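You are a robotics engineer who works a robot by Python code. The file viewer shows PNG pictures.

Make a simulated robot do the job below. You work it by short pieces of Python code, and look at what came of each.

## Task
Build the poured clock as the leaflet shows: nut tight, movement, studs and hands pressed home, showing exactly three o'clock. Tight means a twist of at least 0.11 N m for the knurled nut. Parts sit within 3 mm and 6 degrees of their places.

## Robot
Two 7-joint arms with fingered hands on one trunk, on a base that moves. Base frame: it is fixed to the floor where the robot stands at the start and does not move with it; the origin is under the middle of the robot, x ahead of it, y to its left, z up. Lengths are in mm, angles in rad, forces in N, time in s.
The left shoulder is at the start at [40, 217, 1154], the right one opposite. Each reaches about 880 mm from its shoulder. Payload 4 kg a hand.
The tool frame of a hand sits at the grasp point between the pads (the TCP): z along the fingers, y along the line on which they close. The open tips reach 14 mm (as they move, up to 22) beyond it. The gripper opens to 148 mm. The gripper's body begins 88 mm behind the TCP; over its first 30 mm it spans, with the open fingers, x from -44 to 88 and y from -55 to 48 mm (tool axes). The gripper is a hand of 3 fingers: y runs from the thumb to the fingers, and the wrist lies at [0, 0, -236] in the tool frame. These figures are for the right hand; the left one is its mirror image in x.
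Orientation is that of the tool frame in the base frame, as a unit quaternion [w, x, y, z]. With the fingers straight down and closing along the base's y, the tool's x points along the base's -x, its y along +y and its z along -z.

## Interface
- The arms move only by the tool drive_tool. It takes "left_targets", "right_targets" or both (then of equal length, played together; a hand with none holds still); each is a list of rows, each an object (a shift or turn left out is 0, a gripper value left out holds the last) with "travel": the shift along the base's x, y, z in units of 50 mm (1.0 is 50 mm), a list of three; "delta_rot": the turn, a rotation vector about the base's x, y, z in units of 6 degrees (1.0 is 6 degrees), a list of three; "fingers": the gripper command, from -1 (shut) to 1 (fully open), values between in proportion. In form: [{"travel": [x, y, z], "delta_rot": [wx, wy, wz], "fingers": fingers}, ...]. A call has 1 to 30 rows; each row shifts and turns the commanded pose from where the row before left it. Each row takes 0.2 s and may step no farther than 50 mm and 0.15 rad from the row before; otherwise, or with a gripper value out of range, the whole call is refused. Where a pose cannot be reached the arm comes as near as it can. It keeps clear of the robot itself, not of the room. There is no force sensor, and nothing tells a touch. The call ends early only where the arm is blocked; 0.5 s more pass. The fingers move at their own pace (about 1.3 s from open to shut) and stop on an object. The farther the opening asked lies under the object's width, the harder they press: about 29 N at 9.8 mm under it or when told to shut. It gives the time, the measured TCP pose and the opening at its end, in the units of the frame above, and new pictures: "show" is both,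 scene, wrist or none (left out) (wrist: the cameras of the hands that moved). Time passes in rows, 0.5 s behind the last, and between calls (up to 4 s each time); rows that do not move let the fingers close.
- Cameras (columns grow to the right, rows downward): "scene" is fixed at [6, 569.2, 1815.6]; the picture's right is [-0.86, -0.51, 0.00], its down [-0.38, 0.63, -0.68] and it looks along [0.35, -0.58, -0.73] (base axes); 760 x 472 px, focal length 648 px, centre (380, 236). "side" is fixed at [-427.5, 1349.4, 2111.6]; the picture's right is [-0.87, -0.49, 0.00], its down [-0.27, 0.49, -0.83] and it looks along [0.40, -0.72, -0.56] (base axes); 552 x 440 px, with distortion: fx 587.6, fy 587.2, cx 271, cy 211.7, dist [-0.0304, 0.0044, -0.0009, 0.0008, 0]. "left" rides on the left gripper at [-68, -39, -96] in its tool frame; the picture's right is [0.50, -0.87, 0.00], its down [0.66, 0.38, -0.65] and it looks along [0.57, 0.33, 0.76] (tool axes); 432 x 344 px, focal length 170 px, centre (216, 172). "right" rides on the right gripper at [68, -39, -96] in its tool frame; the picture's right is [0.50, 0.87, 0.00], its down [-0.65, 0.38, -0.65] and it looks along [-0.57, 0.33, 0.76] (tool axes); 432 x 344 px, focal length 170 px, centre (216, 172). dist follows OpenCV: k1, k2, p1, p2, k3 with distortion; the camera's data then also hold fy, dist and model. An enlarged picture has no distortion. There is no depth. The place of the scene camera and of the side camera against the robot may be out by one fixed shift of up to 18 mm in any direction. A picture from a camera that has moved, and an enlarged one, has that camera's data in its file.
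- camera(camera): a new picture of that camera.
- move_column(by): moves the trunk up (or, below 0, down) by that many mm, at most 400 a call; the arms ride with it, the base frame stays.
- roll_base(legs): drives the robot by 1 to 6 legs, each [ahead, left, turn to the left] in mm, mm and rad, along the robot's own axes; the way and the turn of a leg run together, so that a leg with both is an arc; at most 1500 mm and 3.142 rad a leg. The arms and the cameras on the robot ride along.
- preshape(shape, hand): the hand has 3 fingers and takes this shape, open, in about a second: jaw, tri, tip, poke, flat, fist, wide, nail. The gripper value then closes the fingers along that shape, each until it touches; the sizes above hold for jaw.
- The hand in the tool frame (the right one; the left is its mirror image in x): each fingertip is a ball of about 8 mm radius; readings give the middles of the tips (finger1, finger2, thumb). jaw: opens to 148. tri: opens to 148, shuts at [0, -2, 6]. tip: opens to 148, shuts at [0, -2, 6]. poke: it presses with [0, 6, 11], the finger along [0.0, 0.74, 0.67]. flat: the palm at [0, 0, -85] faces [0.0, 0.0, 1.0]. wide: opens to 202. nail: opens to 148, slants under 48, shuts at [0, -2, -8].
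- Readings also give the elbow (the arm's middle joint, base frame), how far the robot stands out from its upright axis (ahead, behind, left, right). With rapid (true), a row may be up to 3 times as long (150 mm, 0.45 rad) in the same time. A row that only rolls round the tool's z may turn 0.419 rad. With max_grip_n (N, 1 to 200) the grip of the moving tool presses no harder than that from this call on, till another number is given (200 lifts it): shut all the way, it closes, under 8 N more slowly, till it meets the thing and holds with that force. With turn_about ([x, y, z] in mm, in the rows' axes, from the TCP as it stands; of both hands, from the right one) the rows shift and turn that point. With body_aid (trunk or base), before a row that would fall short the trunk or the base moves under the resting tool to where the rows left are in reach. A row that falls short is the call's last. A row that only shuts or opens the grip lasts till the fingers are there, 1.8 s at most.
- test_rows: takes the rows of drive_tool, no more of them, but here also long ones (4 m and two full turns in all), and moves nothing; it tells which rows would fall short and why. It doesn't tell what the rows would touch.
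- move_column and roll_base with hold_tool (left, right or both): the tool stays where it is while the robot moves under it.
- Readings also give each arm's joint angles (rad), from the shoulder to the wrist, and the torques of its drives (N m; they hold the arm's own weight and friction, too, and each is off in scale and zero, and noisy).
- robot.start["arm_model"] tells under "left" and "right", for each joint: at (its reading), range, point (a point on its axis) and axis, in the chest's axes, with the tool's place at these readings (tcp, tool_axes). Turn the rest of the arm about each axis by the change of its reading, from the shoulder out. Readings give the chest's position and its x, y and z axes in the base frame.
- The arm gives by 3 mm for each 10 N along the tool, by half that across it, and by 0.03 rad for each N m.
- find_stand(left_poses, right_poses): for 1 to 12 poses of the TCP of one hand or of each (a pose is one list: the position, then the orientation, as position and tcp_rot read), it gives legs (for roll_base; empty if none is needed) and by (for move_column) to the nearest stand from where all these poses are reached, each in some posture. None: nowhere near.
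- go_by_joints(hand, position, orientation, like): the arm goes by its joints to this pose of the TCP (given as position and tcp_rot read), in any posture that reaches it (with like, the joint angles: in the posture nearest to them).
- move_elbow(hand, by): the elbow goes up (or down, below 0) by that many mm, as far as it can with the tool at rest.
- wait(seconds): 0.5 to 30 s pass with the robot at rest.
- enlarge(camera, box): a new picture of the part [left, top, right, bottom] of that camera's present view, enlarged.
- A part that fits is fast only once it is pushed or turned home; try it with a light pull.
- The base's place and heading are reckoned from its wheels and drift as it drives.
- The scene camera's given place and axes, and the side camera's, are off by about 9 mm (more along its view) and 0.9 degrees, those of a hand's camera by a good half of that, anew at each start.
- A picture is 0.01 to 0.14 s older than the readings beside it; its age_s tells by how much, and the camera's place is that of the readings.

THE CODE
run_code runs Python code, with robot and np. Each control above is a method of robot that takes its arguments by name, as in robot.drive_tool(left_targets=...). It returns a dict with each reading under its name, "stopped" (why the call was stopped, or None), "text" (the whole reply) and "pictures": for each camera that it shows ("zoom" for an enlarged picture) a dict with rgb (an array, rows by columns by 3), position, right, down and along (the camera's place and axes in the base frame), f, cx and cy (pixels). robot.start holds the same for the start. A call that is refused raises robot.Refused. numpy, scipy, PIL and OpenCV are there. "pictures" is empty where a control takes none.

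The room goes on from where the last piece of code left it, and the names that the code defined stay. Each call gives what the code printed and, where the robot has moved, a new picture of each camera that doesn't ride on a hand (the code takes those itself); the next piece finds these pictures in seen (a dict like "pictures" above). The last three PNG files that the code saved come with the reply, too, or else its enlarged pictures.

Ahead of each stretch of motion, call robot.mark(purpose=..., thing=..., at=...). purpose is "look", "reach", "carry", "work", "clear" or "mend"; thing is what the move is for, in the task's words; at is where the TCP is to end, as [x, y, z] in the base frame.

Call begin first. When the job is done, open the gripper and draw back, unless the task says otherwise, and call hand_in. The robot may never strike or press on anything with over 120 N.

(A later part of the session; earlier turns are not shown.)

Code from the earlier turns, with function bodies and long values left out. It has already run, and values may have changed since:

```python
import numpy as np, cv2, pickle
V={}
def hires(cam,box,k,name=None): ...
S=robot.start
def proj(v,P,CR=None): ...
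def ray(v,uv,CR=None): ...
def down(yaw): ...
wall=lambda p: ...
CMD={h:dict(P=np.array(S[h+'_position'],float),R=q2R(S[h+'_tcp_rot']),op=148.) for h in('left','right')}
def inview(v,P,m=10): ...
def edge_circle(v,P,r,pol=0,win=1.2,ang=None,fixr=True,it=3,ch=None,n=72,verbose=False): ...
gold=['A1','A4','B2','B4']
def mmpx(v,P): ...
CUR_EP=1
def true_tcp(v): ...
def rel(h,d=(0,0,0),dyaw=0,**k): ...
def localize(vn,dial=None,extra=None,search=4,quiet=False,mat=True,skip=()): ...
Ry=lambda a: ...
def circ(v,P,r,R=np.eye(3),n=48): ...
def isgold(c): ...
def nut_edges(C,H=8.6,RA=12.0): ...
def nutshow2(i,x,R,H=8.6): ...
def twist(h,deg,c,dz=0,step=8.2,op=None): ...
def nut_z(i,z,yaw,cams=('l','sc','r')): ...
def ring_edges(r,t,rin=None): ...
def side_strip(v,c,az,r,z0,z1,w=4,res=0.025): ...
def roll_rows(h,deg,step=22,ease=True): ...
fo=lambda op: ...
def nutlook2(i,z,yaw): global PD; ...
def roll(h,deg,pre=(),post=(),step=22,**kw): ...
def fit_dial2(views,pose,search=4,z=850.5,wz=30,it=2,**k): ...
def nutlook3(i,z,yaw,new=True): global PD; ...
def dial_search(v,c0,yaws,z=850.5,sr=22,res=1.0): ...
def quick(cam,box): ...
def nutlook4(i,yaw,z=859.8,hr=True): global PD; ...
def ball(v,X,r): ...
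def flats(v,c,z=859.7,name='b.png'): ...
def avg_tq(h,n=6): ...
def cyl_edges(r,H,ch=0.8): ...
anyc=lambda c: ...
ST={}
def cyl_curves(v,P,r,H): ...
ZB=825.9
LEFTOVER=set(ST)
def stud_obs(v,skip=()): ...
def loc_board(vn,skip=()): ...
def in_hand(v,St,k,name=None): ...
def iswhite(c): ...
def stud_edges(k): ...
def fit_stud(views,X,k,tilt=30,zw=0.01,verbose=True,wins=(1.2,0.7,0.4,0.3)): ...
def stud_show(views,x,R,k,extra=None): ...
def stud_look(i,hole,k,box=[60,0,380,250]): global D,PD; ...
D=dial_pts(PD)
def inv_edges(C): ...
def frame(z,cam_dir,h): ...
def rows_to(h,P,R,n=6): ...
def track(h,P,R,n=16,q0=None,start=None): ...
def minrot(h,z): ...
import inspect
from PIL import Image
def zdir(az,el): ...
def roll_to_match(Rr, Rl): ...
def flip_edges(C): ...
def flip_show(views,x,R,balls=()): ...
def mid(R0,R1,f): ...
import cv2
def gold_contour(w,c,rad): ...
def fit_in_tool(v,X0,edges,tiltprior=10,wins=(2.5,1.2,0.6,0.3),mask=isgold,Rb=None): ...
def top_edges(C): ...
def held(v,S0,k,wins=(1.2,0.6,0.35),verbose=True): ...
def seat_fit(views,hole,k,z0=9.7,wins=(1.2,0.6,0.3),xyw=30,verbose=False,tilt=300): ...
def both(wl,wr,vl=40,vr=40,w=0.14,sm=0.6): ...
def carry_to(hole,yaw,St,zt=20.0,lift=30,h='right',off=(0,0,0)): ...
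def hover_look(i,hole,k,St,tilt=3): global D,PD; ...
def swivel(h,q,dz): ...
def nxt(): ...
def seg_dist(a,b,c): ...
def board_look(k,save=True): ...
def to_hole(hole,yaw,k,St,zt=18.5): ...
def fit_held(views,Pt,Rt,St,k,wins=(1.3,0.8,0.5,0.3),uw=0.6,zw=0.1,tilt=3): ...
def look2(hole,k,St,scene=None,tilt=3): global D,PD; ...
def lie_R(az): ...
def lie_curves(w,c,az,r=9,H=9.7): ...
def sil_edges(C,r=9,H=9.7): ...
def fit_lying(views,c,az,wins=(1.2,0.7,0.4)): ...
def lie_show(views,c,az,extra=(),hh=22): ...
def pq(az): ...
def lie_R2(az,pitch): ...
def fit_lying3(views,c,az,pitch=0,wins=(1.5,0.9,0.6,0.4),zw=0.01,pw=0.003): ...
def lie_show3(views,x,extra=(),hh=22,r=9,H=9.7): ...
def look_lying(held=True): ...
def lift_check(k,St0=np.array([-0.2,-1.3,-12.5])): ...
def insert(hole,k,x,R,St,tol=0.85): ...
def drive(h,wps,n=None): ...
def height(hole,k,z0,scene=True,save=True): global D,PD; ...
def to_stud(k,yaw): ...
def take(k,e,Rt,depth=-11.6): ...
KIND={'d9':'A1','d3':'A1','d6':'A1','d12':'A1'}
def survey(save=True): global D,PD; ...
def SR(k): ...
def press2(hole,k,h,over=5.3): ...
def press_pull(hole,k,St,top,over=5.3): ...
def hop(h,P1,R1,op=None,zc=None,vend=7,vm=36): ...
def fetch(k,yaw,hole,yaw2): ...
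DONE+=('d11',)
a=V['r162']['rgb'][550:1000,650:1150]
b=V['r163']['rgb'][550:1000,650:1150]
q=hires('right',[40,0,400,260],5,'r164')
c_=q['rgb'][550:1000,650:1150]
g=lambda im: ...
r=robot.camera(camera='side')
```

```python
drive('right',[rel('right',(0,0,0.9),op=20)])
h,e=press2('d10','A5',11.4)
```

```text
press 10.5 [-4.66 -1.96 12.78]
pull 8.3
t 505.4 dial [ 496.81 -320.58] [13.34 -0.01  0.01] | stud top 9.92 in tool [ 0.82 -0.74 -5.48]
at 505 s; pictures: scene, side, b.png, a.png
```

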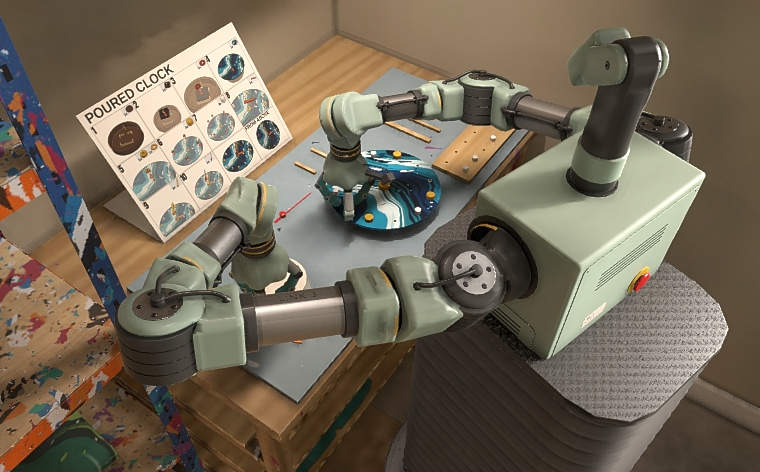

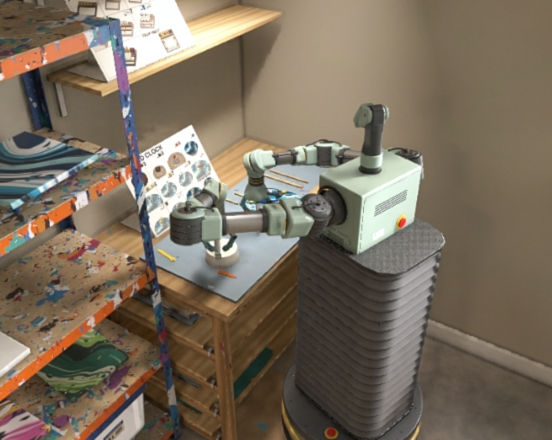

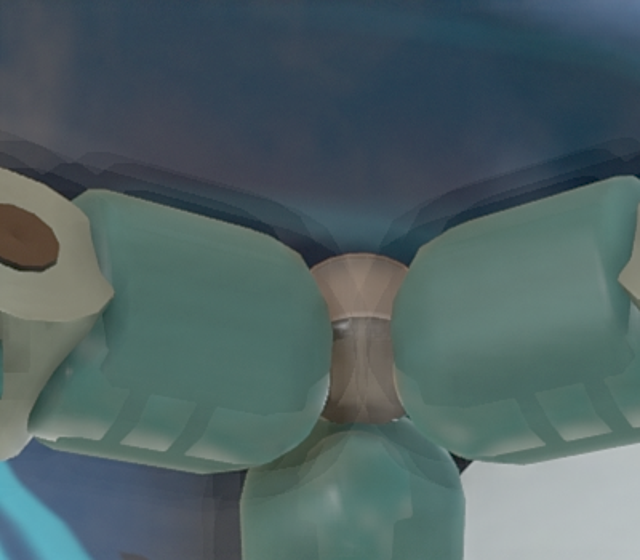

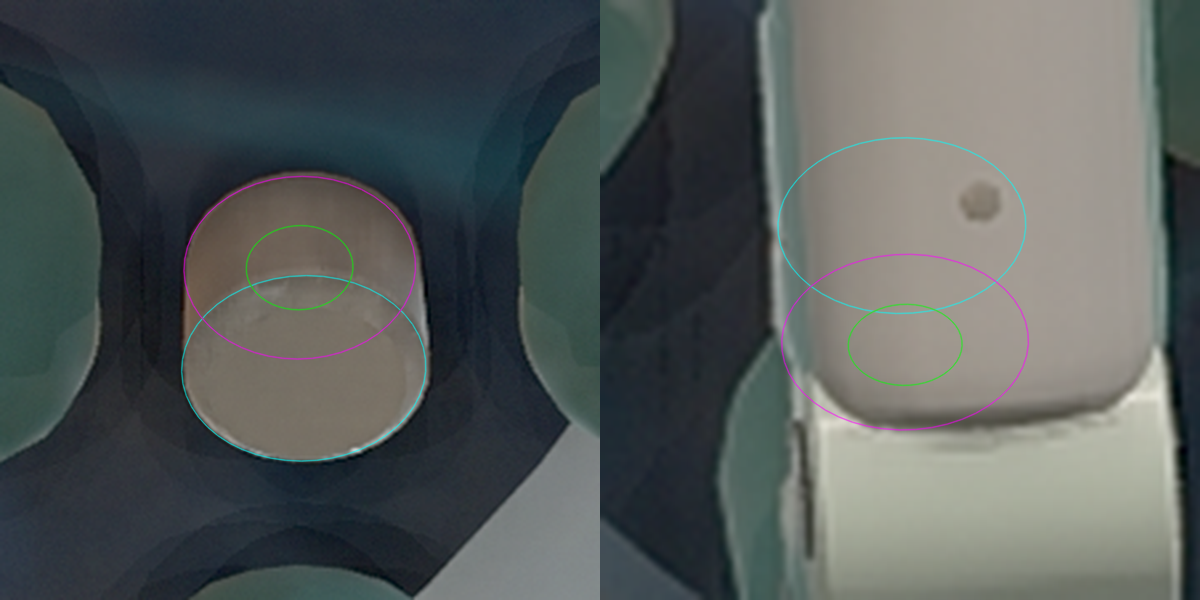

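```python
DONE+=('d10',); KIND['d10']='A0'
def loc_board(vn,skip=()):
    v=V[vn]; v.setdefault('ep',CUR_EP); v.setdefault('e',np.zeros(6))
    for it in range(2):
        o=stud_obs(v,skip)
        for k in ST:
            P=np.r_[ST[k][:2],ZB]
            if k in LEFTOVER or not inview(v,P,40) or abs(ray(v,proj(v,P))[1][2])<0.45: continue
            Q,r_,rms,fr=edge_circle(v,P,3.0,pol=1,win=2.0 if it==0 else 1.0)
            if Q is not None and fr>0.75 and rms<0.12: o['h'+k]=(P,proj(v,Q))
        localize(vn,None,extra=o,quiet=it==0)
x,R,St=fetch('B5',-64,'d8',-68)
```

```text
t 510.9 elbow-wall 108 25.7
r166 e [ 0.42  0.34 -1.    0.53 -0.4   2.  ] {'B5': 0.12, 'B3': 0.03, 'hA5': 0.2}
tcp [ 365.14 -714.11  837.74] cmd [ 363.84 -713.59  837.5 ] stud-grid [0. 0.] in tool [ 1.37 -2.55  2.33]
dial [ 496.85 -320.61  850.47] [13.34  0.01 -0.02] [48]
{'d9': 9.81, 'd3': 10.22, 'd6': 9.98, 'd12': 10.15, 'd2': 10.12, 'd7': 9.9, 'd11': 9.91, 'd10': 9.82}
r168 e [ 1.48  0.02 -1.63  0.6  -0.77  1.65] {'B5': 0.15, 'B3': 0.07, 'hA4': 0.05, 'hA5': 0.15}
tcp [ 363.69 -713.3   824.32] cmd [ 362.41 -712.98  823.37] stud-grid [ 0.44 -0.11] in tool [ -0.31  -1.24 -11.08]
t 514.2 held 10.4 [[10.3, 6.7, -7.6], [-10.4, 6.0, -8.7], [-0.2, -12.3, -8.8]]
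in tool [  0.49  -0.1  -13.73] tilt 3.5 [21]
t 518.9 9.1 [[11.0, 4.4, -8.3], [-10.9, 6.7, -7.8], [-0.1, -11.8, -8.3]]
dial [ 496.86 -320.6   850.47] [13.32  0.02 -0.01] [28]
r170 n 18 med 0.05 max 1.43 e [-0.15  0.26  1.07  1.42  0.24 -0.21]
cmd-true [ 0.68 -0.28 -2.95]
top-hole [-0.36 -0.67 19.42] pin-hole [-0.95 -0.02  6.75] tilt [2.92 2.68] in tool [  0.39  -0.39 -13.19] [30]
dial [ 496.86 -320.6   850.47] [13.33  0.02 -0.02] [27]
r171 n 12 med 0.03 max 0.63 e [-1.    0.4   0.59 -1.11  0.28 -1.6 ]
cmd-true [ 0.95 -1.05 -1.26]
top-hole [ 0.2   0.2  14.79] pin-hole [-0.28  0.75  2.11] tilt [2.49 2.19] in tool [  0.48  -0.42 -13.17] [40]
t 520.7 9.6
dial [ 496.8  -320.52  850.47] [13.38  0.01 -0.03] [27]
r172 n 11 med 0.05 max 0.68 e [-2.36  0.03 -0.68  0.26 -0.22 -1.21]
cmd-true [ 1.   -1.01 -1.25]
top-hole [ 0.59 -0.26 11.36] pin-hole [ 0.24  0.23 -1.33] tilt [2.19 1.57] in tool [  0.49  -0.26 -12.97] [27]
at 521 s; pictures: scene, side, c.png, a.png
```

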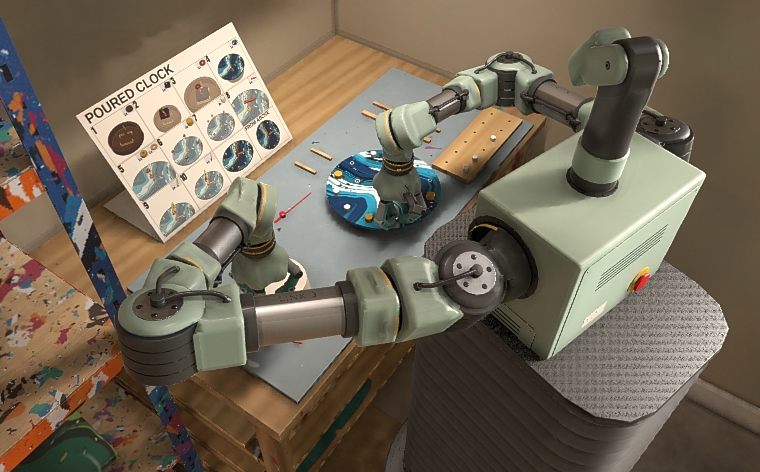

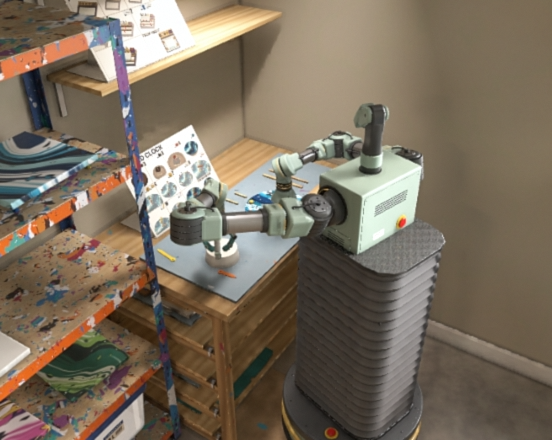

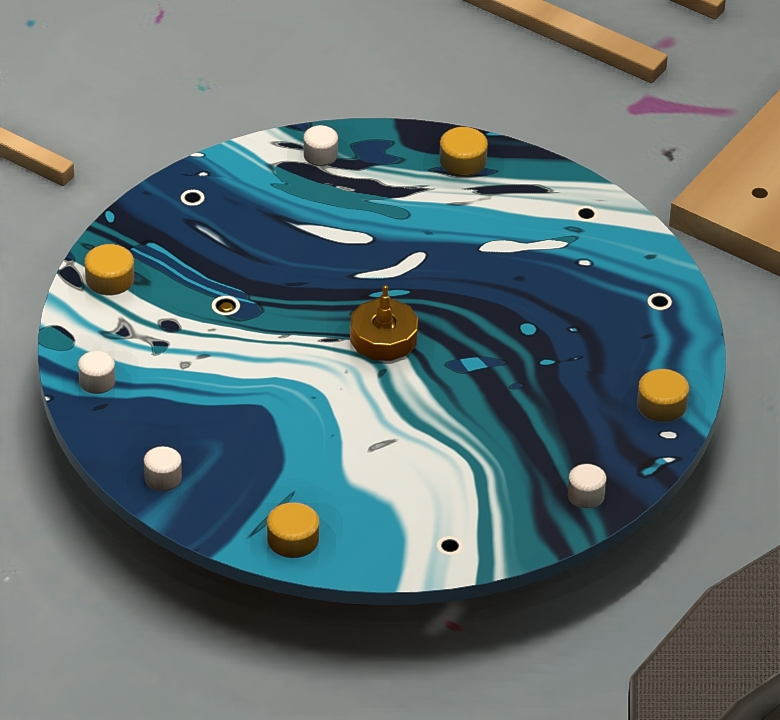

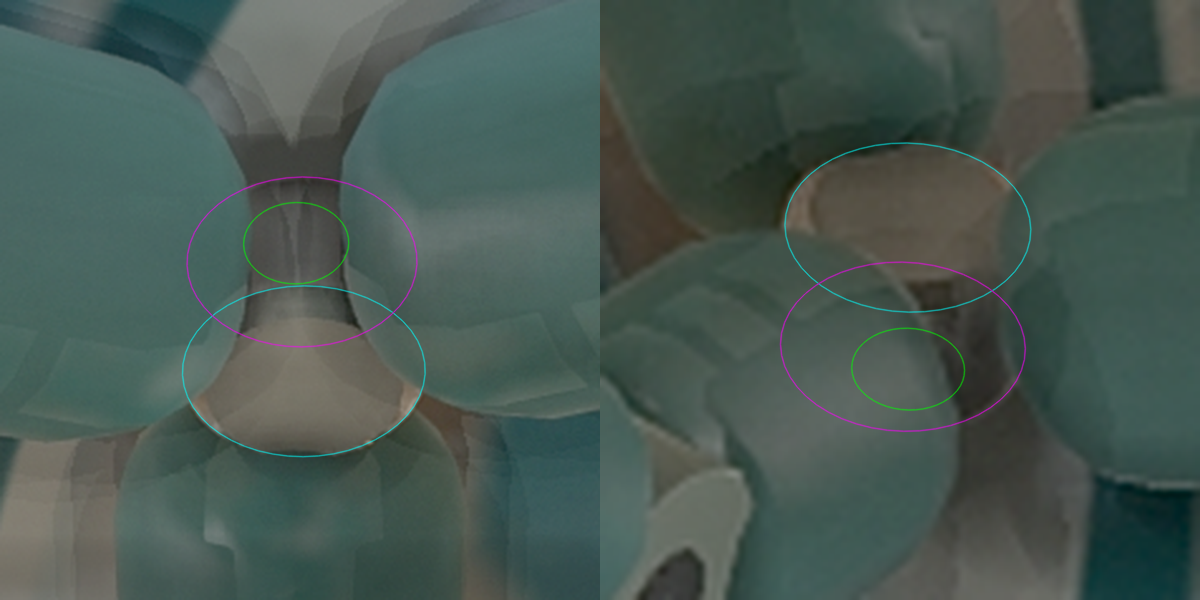

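```python
exec(inspect.getsource(press_pull).replace("rel('right',(0,0,up),op=op)])","rel('right',(0,0,up),op=op)],n=2)"))
h,e=press_pull('d8','B5',St,x[2]-850.47); print(S['right_elbow'],S['right_joint angles'])
```

```text
t 522.3 dial [ 496.87 -320.62] [13.35  0.01 -0.  ] | stud top 11.30 in tool [ 1.3  -0.52 -9.86]
press 10.3 [-1.94  0.14  8.63]
pull 9.3
t 526.9 dial [ 496.9  -320.64] [13.33  0.01 -0.  ] | stud top 9.78 in tool [ 1.88 -0.68 -5.45]
[316.2, -500.7, 1091.2] [1.388, 0.237, -1.555, 1.899, 2.025, -1.96, 1.553]
at 527 s; pictures: scene, side, b.png, a.png
```

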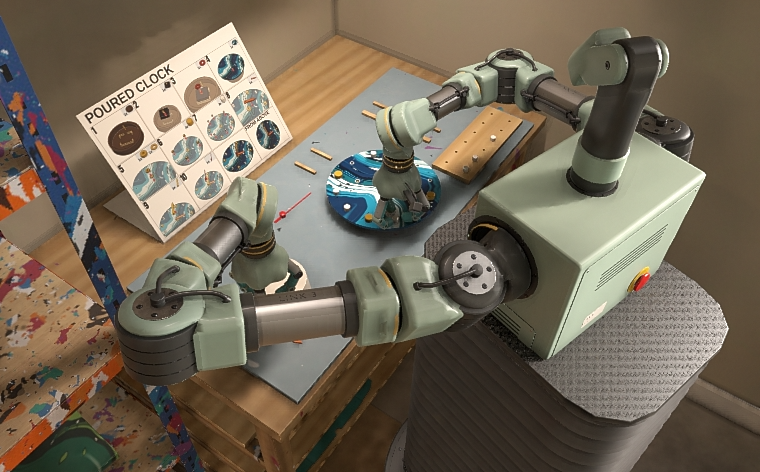

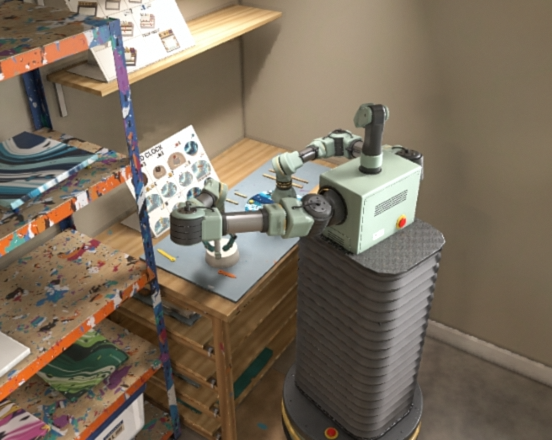

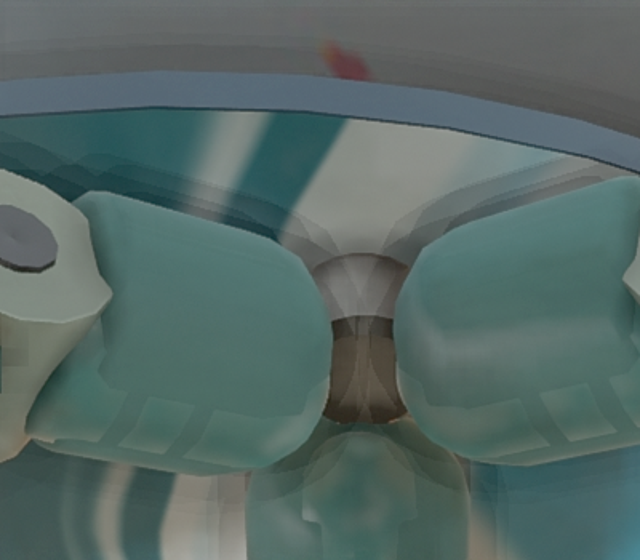

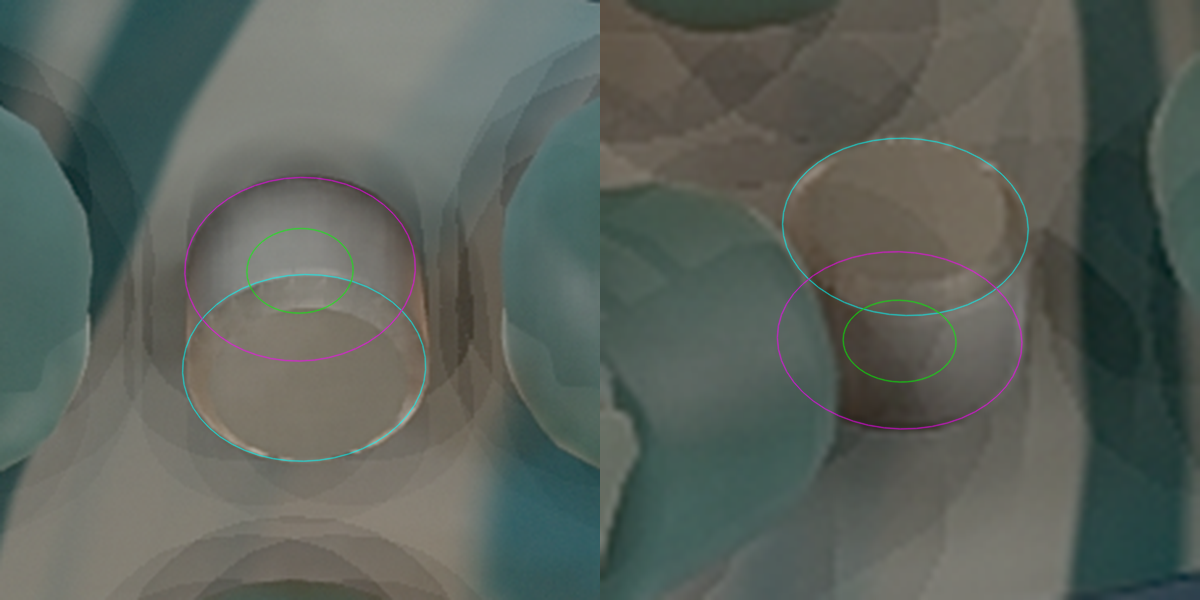

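```python
DONE+=('d8',); KIND['d8']='A0'
m,q1,p1=track('right',ST['B3'],down(-70),n=8); print('predicted elbow-wall',wall(p1[3])); assert wall(p1[3])>92
x,R,St=fetch('B3',-70,'d4',-76)
```

```text
predicted elbow-wall 105.72282741049457
t 530.7 elbow-wall 112 26.0
r175 e [ 0.3  -0.05 -0.27 -0.04  0.49  1.03] {'m20': 0.03, 'B1': 0.02, 'B3': 0.07, 'hA5': 0.1}
tcp [ 369.8  -624.61  836.95] cmd [ 369.79 -623.8   837.5 ] stud-grid [0.42 0.09] in tool [ 0.99 -0.97  1.55]
dial [ 496.88 -320.66  850.47] [13.36  0.02 -0.02] [47]
{'d9': 9.8, 'd3': 10.19, 'd6': 9.96, 'd12': 10.13, 'd2': 10.09, 'd7': 9.89, 'd11': 9.9, 'd10': 9.82, 'd8': 9.59}
r177 e [ 0.56  0.08 -0.84  0.42 -0.65  0.41] {'B1': 0.04, 'B3': 0.09, 'hA3': 0.22, 'hA5': 0.02}
tcp [ 369.73 -623.45  823.54] cmd [ 369.65 -622.9   824.15] stud-grid [ 0.39 -0.19] in tool [ -0.38  -1.42 -11.86]
t 534.5 held 10.9 [[9.6, 5.1, -9.7], [-11.2, 5.6, -8.6], [0.4, -12.4, -9.4]]
in tool [ -0.12  -1.15 -13.82] tilt 5.0 [29]
Traceback (most recent call last):
  File "code232", line 4, in <module>
    x,R,St=fetch('B3',-70,'d4',-76)
           ~~~~~^^^^^^^^^^^^^^^^^^^
RuntimeError: bad hold
at 535 s; pictures: scene, side, c.png, a.png
```

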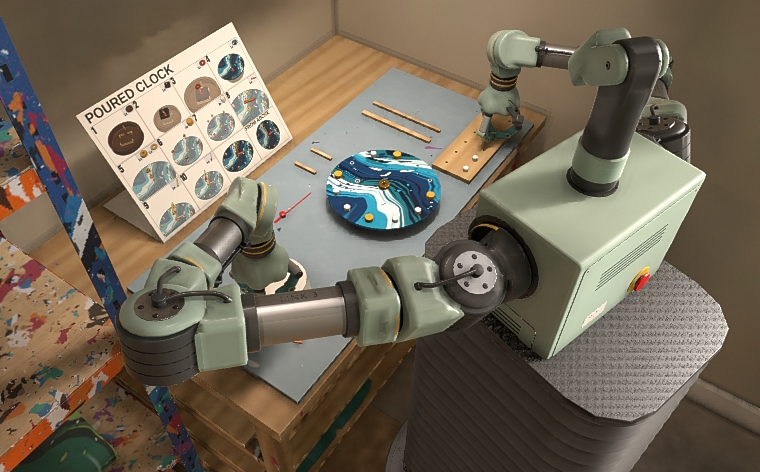

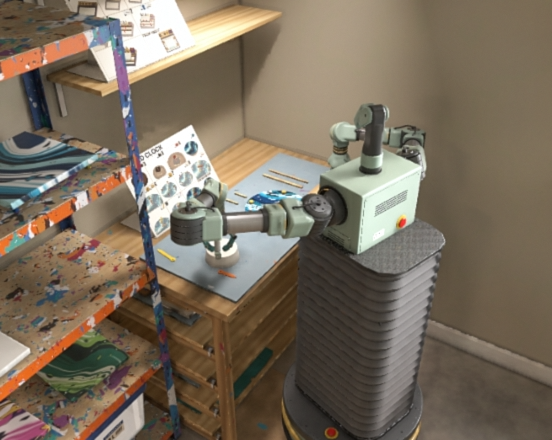

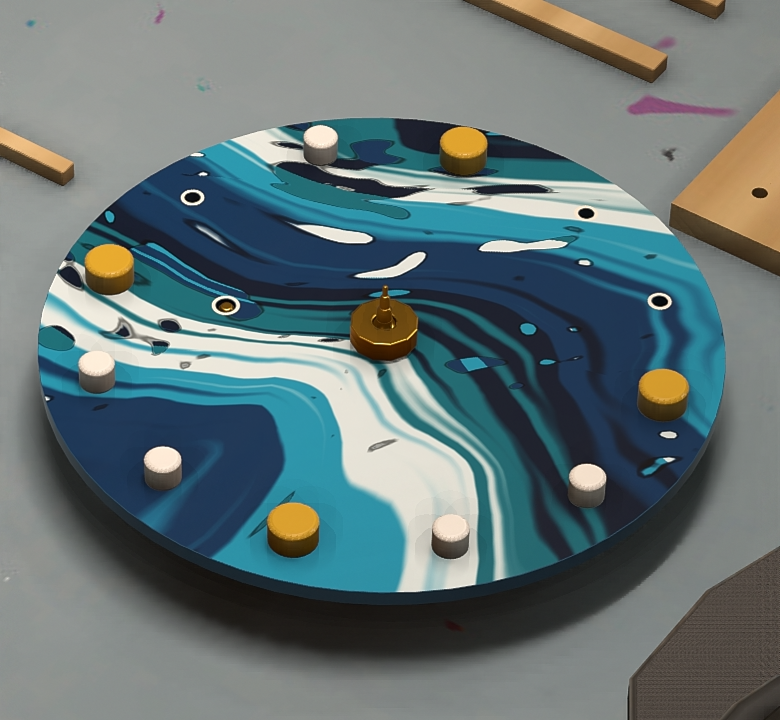

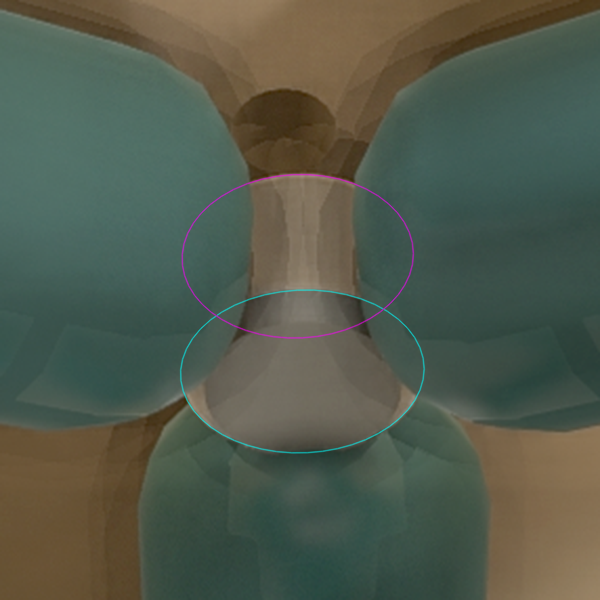

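```python
def fetch(k,yaw,hole,yaw2):
    e,Rt=to_stud(k,yaw); survey(save=True)
    St,tl=take(k,e,Rt,depth=-11.2)
    if not(8<S['right_opening']<12.5 and St[2]<-11.9 and tl<7): raise RuntimeError('bad hold')
    x,R,St=to_hole(hole,yaw2,k,St,zt=18.0)
    if not(8<S['right_opening']<12.5): raise RuntimeError('lost')
    return insert(hole,k,x,R,St)
St=np.array([-0.12,-1.15,-13.7])
x,R,St=to_hole('d4',-76,'B3',St,zt=18.0)
assert 8<S['right_opening']<12.5
x,R,St=insert('d4','B3',x,R,St)
```

```text
t 537.4 10.3 [[11.0, 4.8, -8.5], [-11.2, 5.6, -8.6], [0.4, -12.4, -9.4]]
dial [ 496.87 -320.66  850.47] [13.36  0.02 -0.02] [42]
r179 n 16 med 0.05 max 0.49 e [ 0.14  0.16 -1.48 -1.13  0.14  0.45]
cmd-true [-0.42 -1.27  0.89]
top-hole [ 0.94  0.6  15.94] pin-hole [-0.18  1.11  3.3 ] tilt [2.31 5.05] in tool [ -0.12  -1.15 -13.53] [39]
dial [ 496.87 -320.66  850.47] [13.36  0.02 -0.02] [42]
r180 n 16 med 0.06 max 0.56 e [-0.27 -1.21 -0.09 -1.8   0.62  0.05]
cmd-true [ 0.33 -0.91  0.78]
top-hole [ 0.42 -0.72 16.06] pin-hole [-0.89 -0.28  3.44] tilt [1.95 5.91] in tool [ -0.09  -1.08 -13.55] [40]
t 539.1 10.1
dial [ 496.81 -320.6   850.47] [13.46  0.18 -0.05] [42]
r181 n 14 med 0.05 max 0.44 e [ 0.41 -0.88  0.04 -0.6   0.65  0.28]
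cmd-true [ 0.61 -0.18 -1.58]
top-hole [ 0.49 -1.27 15.49] pin-hole [-0.07 -0.76  2.81] tilt [2.3  2.51] in tool [ -0.08  -1.13 -14.73] [33]
at 539 s; pictures: scene, side, a.png
```

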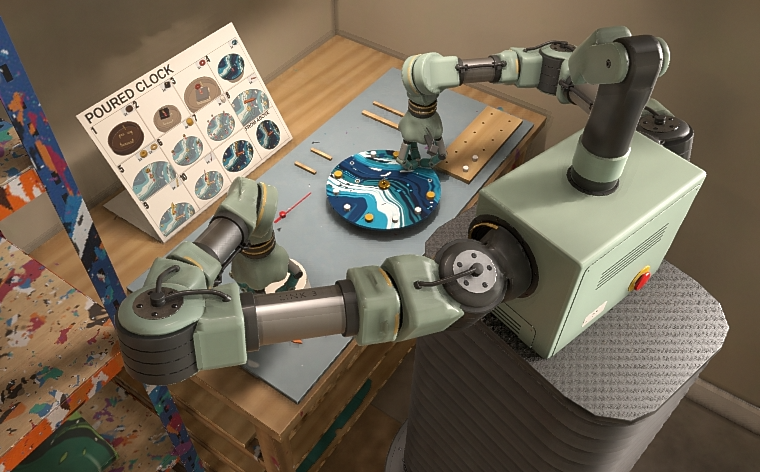

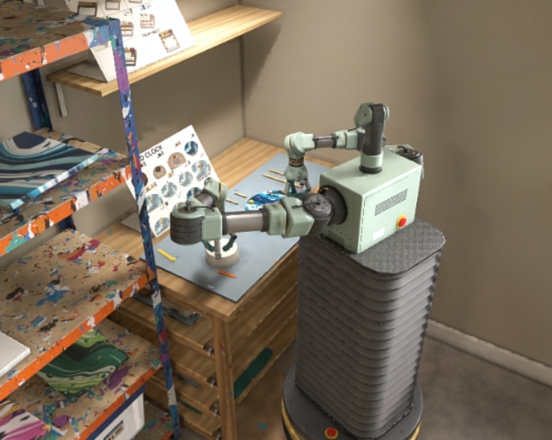

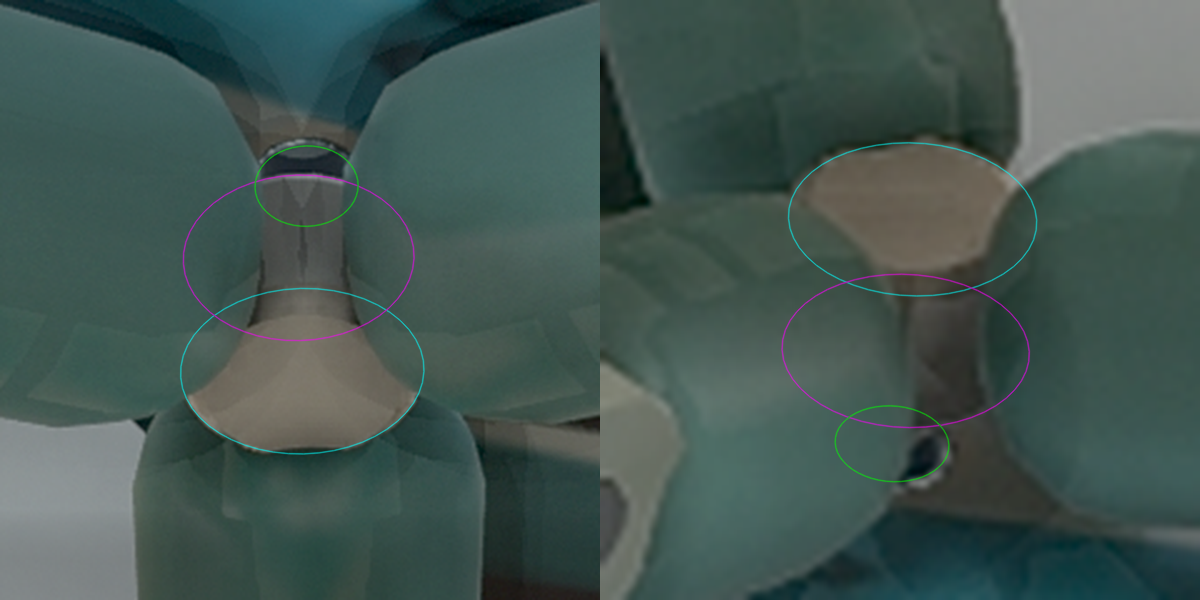

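```python
robot.mark(purpose='mend',thing='white stud, pin on the edge of hole 4',at=(CMD['right']['P']+[-0.4,1.3,4.5]).tolist())
drive('right',[rel('right',(0,0,3.2),op=0),rel('right',(-0.4,1.3,4.3),op=0)])
def SR(k): return (9.,10.0) if k in gold else (6.5,10.0)
x,R,St=look2('d4','B3',St,scene=True,tilt=6)
for nm in('r179','r180'):
    v=V[nm]; Pt,Rt=true_tcp(v); x_,R_,n_=fit_held([v],Pt,Rt,np.array([-0.1,-1.1,-13.7]),'B3',tilt=3); print(nm,x_[:3]-D['d4'],np.degrees(x_[4:]),Rt.T@(x_[:3]-Pt))
```

```text
dial [ 496.87 -320.66  850.47] [13.39  0.02 -0.02] [42]
r182 n 15 med 0.05 max 0.90 e [-0.96 -0.13  0.56 -1.74 -0.96  0.22]
cmd-true [0.79 0.46 0.27]
top-hole [ 0.08 -0.47 17.33] pin-hole [-0.14 -0.38  4.33] tilt [0.39 0.96] in tool [  0.02  -1.01 -14.11] [23, 23]
r179 [ 0.9   0.61 15.94] [2.33 5.04] [ -0.13  -1.16 -13.53]
r180 [ 0.37 -0.7  16.08] [2.12 5.86] [ -0.09  -1.08 -13.57]
at 540 s; pictures: scene, side, a.png
```

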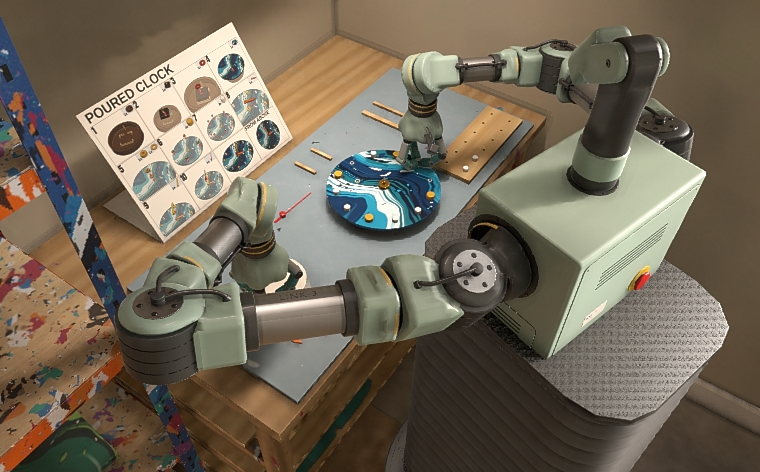

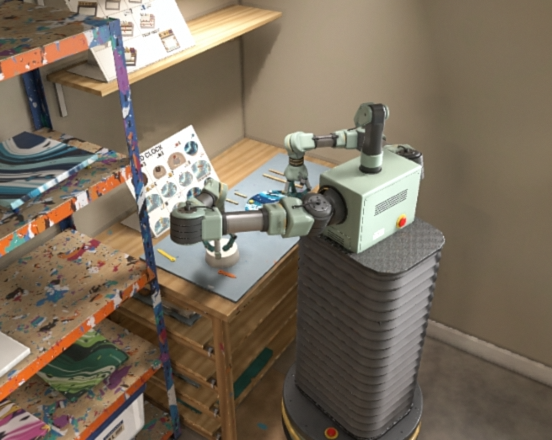

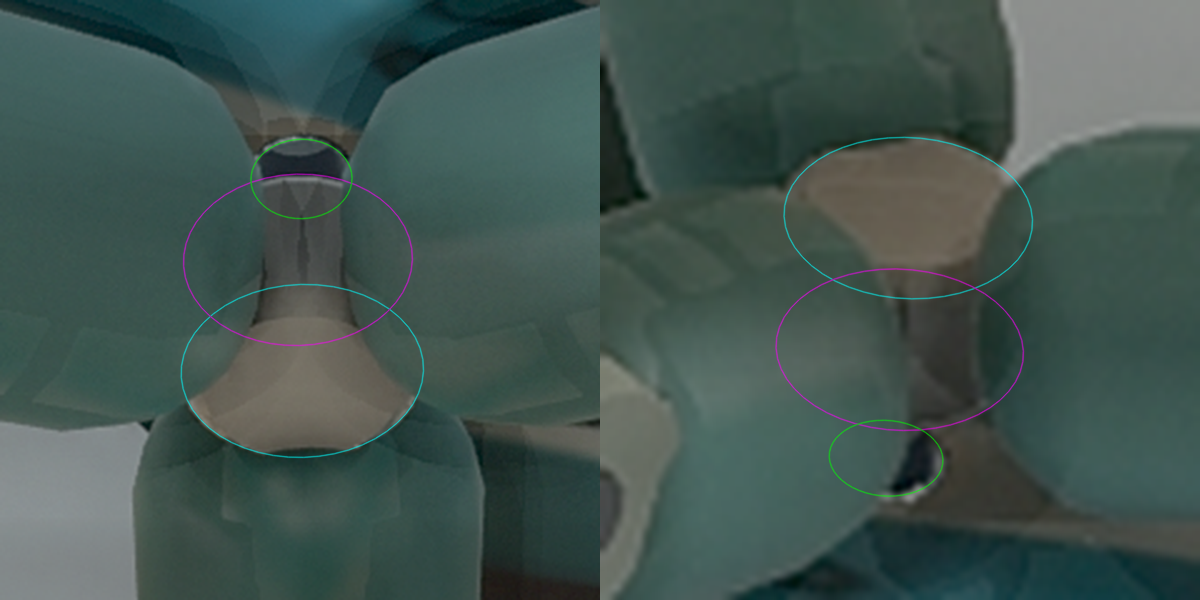

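```python
v=V['r182']; s=V['sc182']; ims=[]
for w in(v,s):
    c=proj(w,x[:3]-[0,0,10]); h=int(10/mmpx(w,x[:3])); cr=w['rgb'][int(c[1])-h:int(c[1])+h,int(c[0])-h:int(c[0])+h].astype(float)
    cr=np.clip((cr-np.percentile(cr,1))/(np.percentile(cr,99)-np.percentile(cr,1)),0,1)**0.7*255
    k=700/(2*h); im=cv2.resize(cr.astype(np.uint8),(700,700),interpolation=cv2.INTER_CUBIC); o=np.array([int(c[0])-h,int(c[1])-h])
    for cv_,col in((circ(w,D['d4'],3),(0,255,0)),(circ(w,np.r_[D['d4'][:2],x[2]-10],6.5),(255,0,255)),(circ(w,np.r_[D['d4'][:2],x[2]],5.3),(0,255,255))):
        for p_ in ((cv_-o+0.5)*k)[::3]: cv2.circle(im,(int(p_[0]),int(p_[1])),2,col,-1)
    ims.append(im)
Image.fromarray(np.hstack(ims)).save('a.png')
```

```text
at 540 s; pictures: a.png
```

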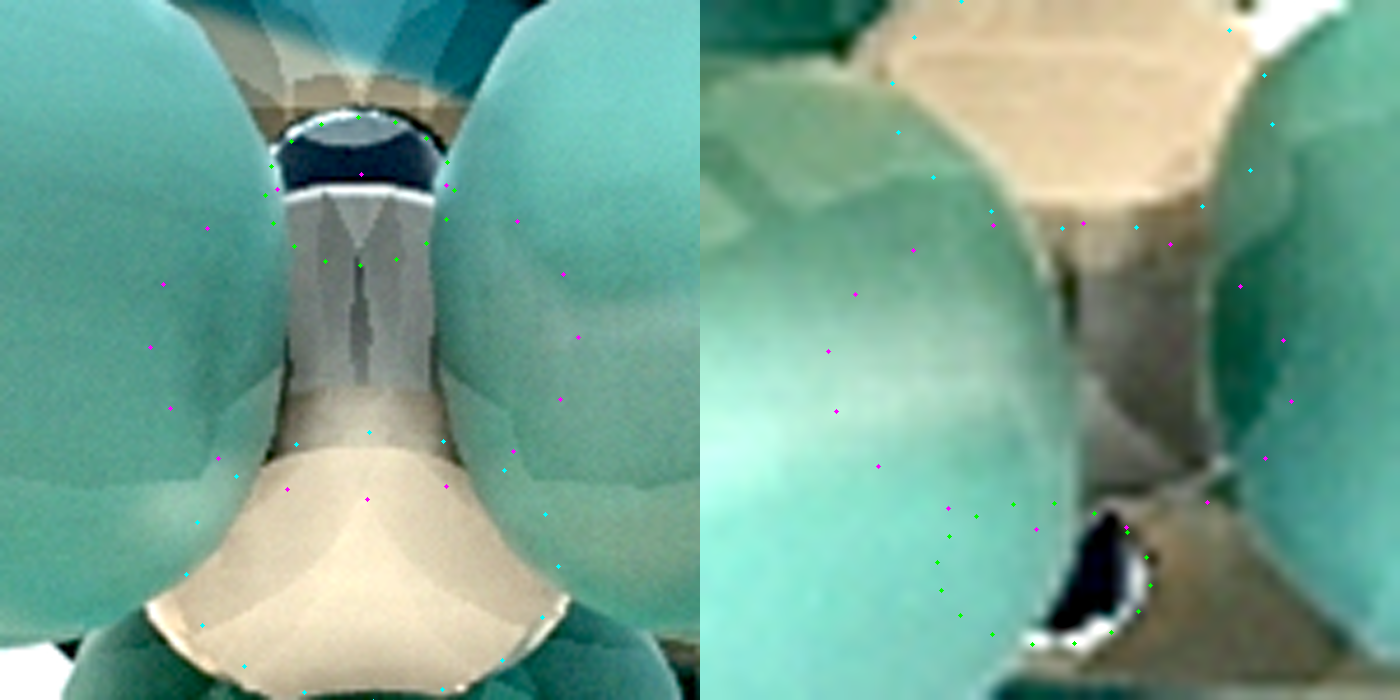

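```python
def SR(k): return (9.,9.7) if k in gold else (6.5,9.7)
robot.mark(purpose='carry',thing="white stud to the 4 o'clock hole",at=(CMD['right']['P']-[0,0,5]).tolist())
drive('right',[rel('right',(0,0.1,-1.5),op=0)])
x,R,St=look2('d4','B3',np.array([0,-1.05,-14.7]),scene=False,tilt=20)
e=x[:3]-D['d4']
if np.linalg.norm(e[:2])<0.9:
    drive('right',[rel('right',(-0.5*e[0],-0.5*e[1],z),op=0) for z in(-0.5,-2,-(e[2]-13.1))])
    x,R,St=look2('d4','B3',St,scene=False,tilt=20)
```

```text
dial [ 496.87 -320.66  850.47] [13.39  0.02 -0.02] [42]
r183 n 15 med 0.05 max 0.19 e [-1.07 -0.22  0.59  0.22  0.51  1.51]
cmd-true [ 0.07 -0.3   0.54]
top-hole [ 0.76  0.36 15.46] pin-hole [0.73 0.39 2.76] tilt [0.13 0.12] in tool [  0.01  -1.06 -14.01] [25]
dial [ 496.88 -320.66  850.47] [13.39  0.02 -0.02] [42]
r184 n 14 med 0.04 max 0.26 e [-0.14 -0.23 -0.17 -1.35 -0.91  0.44]
cmd-true [ 0.95 -0.38  0.25]
top-hole [-0.52  0.25 13.38] pin-hole [-0.54  0.28  0.68] tilt [0.12 0.12] in tool [  0.    -1.06 -14.  ] [25]
at 541 s; pictures: scene, side, a.png
```

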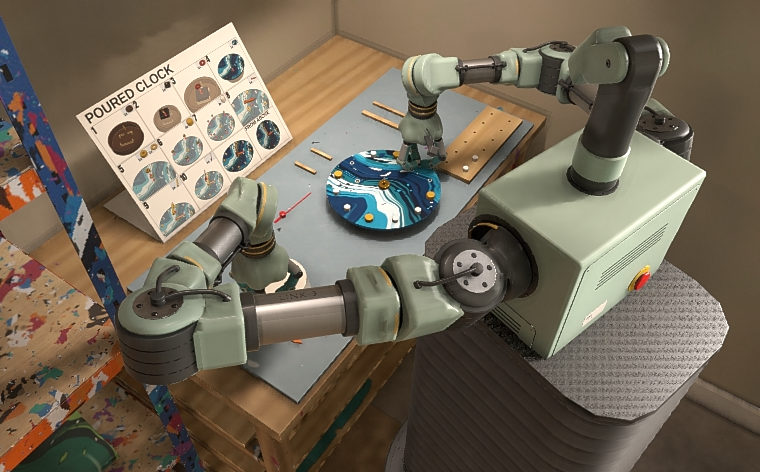

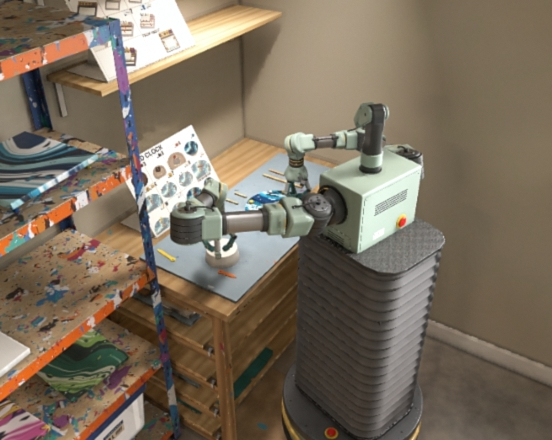

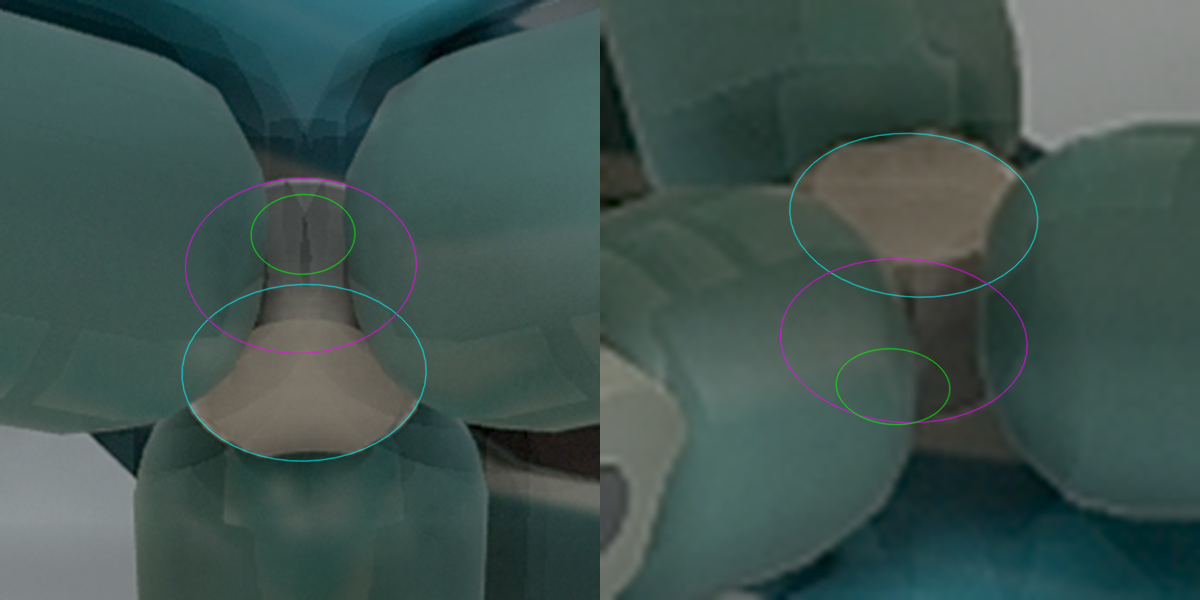

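```python
drive('right',[rel('right',(0.15,0,-1.0),op=0)])
h,e=press_pull('d4','B3',St,12.4)
```

```text
t 543.1 dial [ 496.88 -320.69] [13.51  0.02 -0.02] | stud top 11.38 in tool [-0.9  -1.68 -8.76]
press 9.4 [-2.37 -1.3  12.22]
pull 7.9
t 547.6 dial [ 497.06 -320.58] [14.21  0.03 -0.02] | stud top 9.96 in tool [-1.33  0.18 -4.98]
at 548 s; pictures: scene, side, b.png, a.png
```

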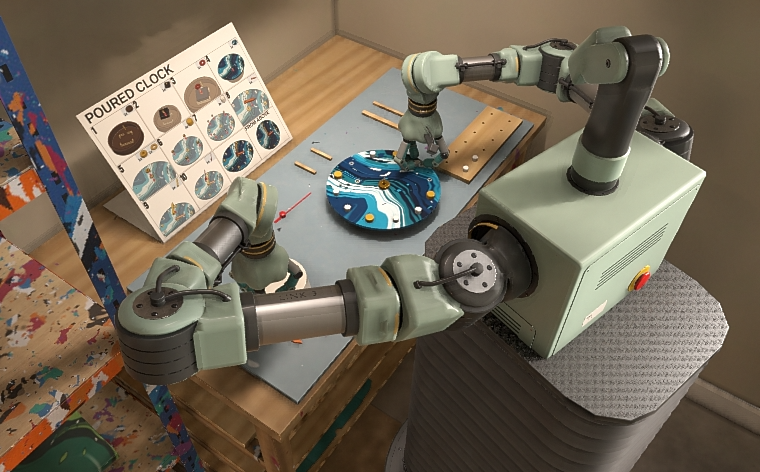

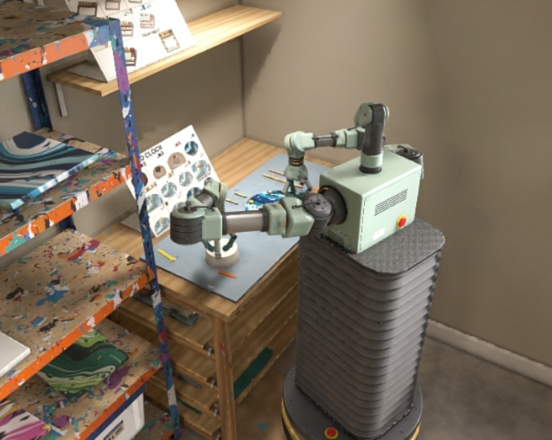

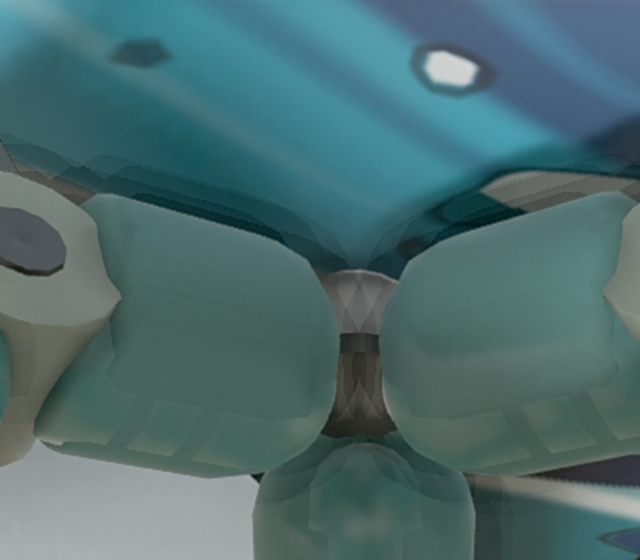

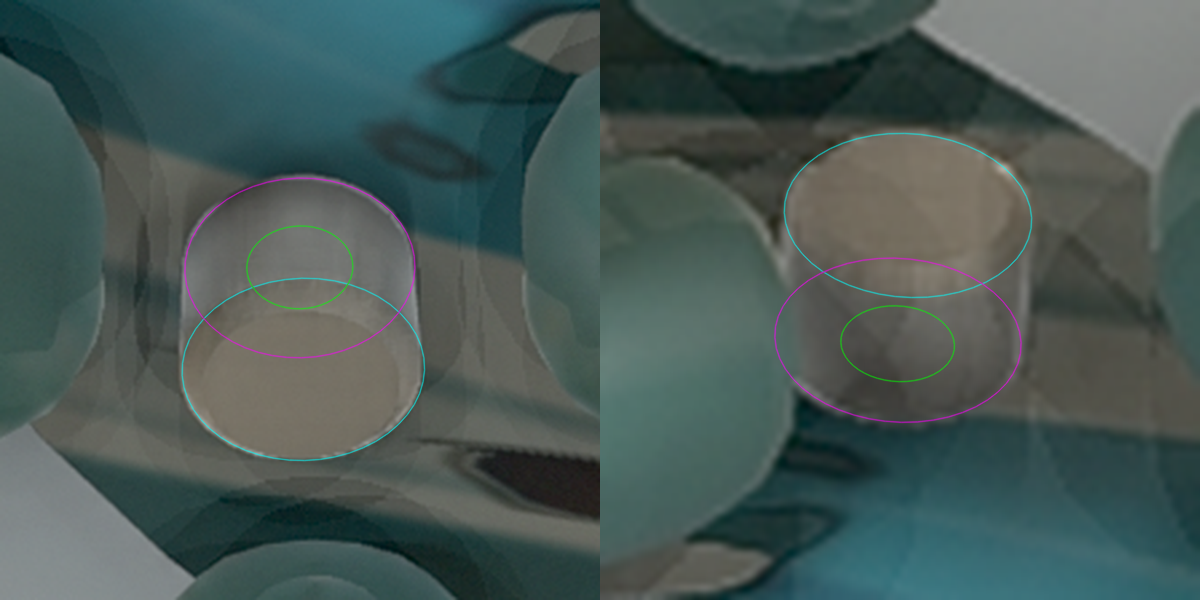

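```python
DONE+=('d4',); KIND['d4']='A0'
look2.__defaults__=(None,12)
DOFF=np.array([0.4,-0.7,-0.6])
x,R,St=fetch('B0',-90,'d5',-96)
```

```text
t 549.8 elbow-wall 138 24.9
r187 e [ 0.24 -0.79  0.44 -1.47  1.98  0.49] {'m10': 0.03, 'm12': 0.01, 'm21': 0.04, 'B0': 0.02, 'B1': 0.01, 'hB3': 0.04}
tcp [ 378.29 -490.15  836.55] cmd [ 378.75 -489.35  837.5 ] stud-grid [-0.09  0.13] in tool [ 1.04 -1.43  1.15]
dial [ 497.06 -320.58  850.47] [14.21  0.03 -0.02] [46]
{'d9': 9.77, 'd3': 10.22, 'd6': 9.96, 'd12': 10.11, 'd2': 10.11, 'd7': 9.86, 'd11': 9.9, 'd10': 9.87, 'd8': 9.57, 'd4': 9.87}
r189 e [ 0.18 -0.76  0.36 -0.32  1.82  0.75] {'m10': 0.13, 'm12': 0.08, 'm21': 0.72, 'B0': 0.03, 'B1': 0.07, 'hB2': 0.12}
tcp [ 377.73 -490.03  824.21] cmd [ 378.57 -488.42  824.75] stud-grid [ 0.16 -0.32] in tool [  0.44  -0.59 -11.19]
t 553.5 held 10.6 [[10.9, 6.5, -8.3], [-10.6, 5.0, -7.9], [0.4, -13.1, -9.1]]
in tool [  0.25  -0.65 -12.35] tilt 1.9 [13]
t 555.6 10.6 [[10.9, 6.5, -8.3], [-10.6, 5.0, -7.9], [0.4, -13.1, -9.1]]
dial [ 497.07 -320.57  850.47] [14.2   0.03 -0.02] [40]
r191 n 11 med 0.05 max 0.58 e [ 0.08 -0.15  0.01  0.03  1.02  0.57]
cmd-true [ 1.38  0.68 -0.35]
top-hole [-1.   -1.28 17.99] pin-hole [-1.03 -1.24  5.29] tilt [0.21 0.14] in tool [  0.35  -0.67 -12.59] [38, 29]
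dial [ 497.07 -320.57  850.47] [14.2   0.04 -0.02] [39]
r192 n 11 med 0.05 max 0.49 e [-0.91 -0.08 -0.79 -0.62 -0.15 -0.64]
cmd-true [ 0.56  0.99 -0.18]
top-hole [ 0.71 -0.48 16.41] pin-hole [ 0.67 -0.41  3.71] tilt [0.32 0.21] in tool [  0.36  -0.73 -12.66] [36, 31]
t 557.4 11.2
dial [ 497.05 -320.57  850.47] [14.2   0.05 -0.03] [38]
r193 n 13 med 0.09 max 0.71 e [-1.39 -0.58 -0.68 -0.78 -1.43 -1.09]
cmd-true [0.86 0.64 0.43]
top-hole [-0.09 -0.11 11.05] pin-hole [-0.18  0.05 -1.65] tilt [0.71 0.41] in tool [  0.12  -0.8  -12.93] [34, 27]
at 557 s; pictures: scene, side, c.png, a.png
```

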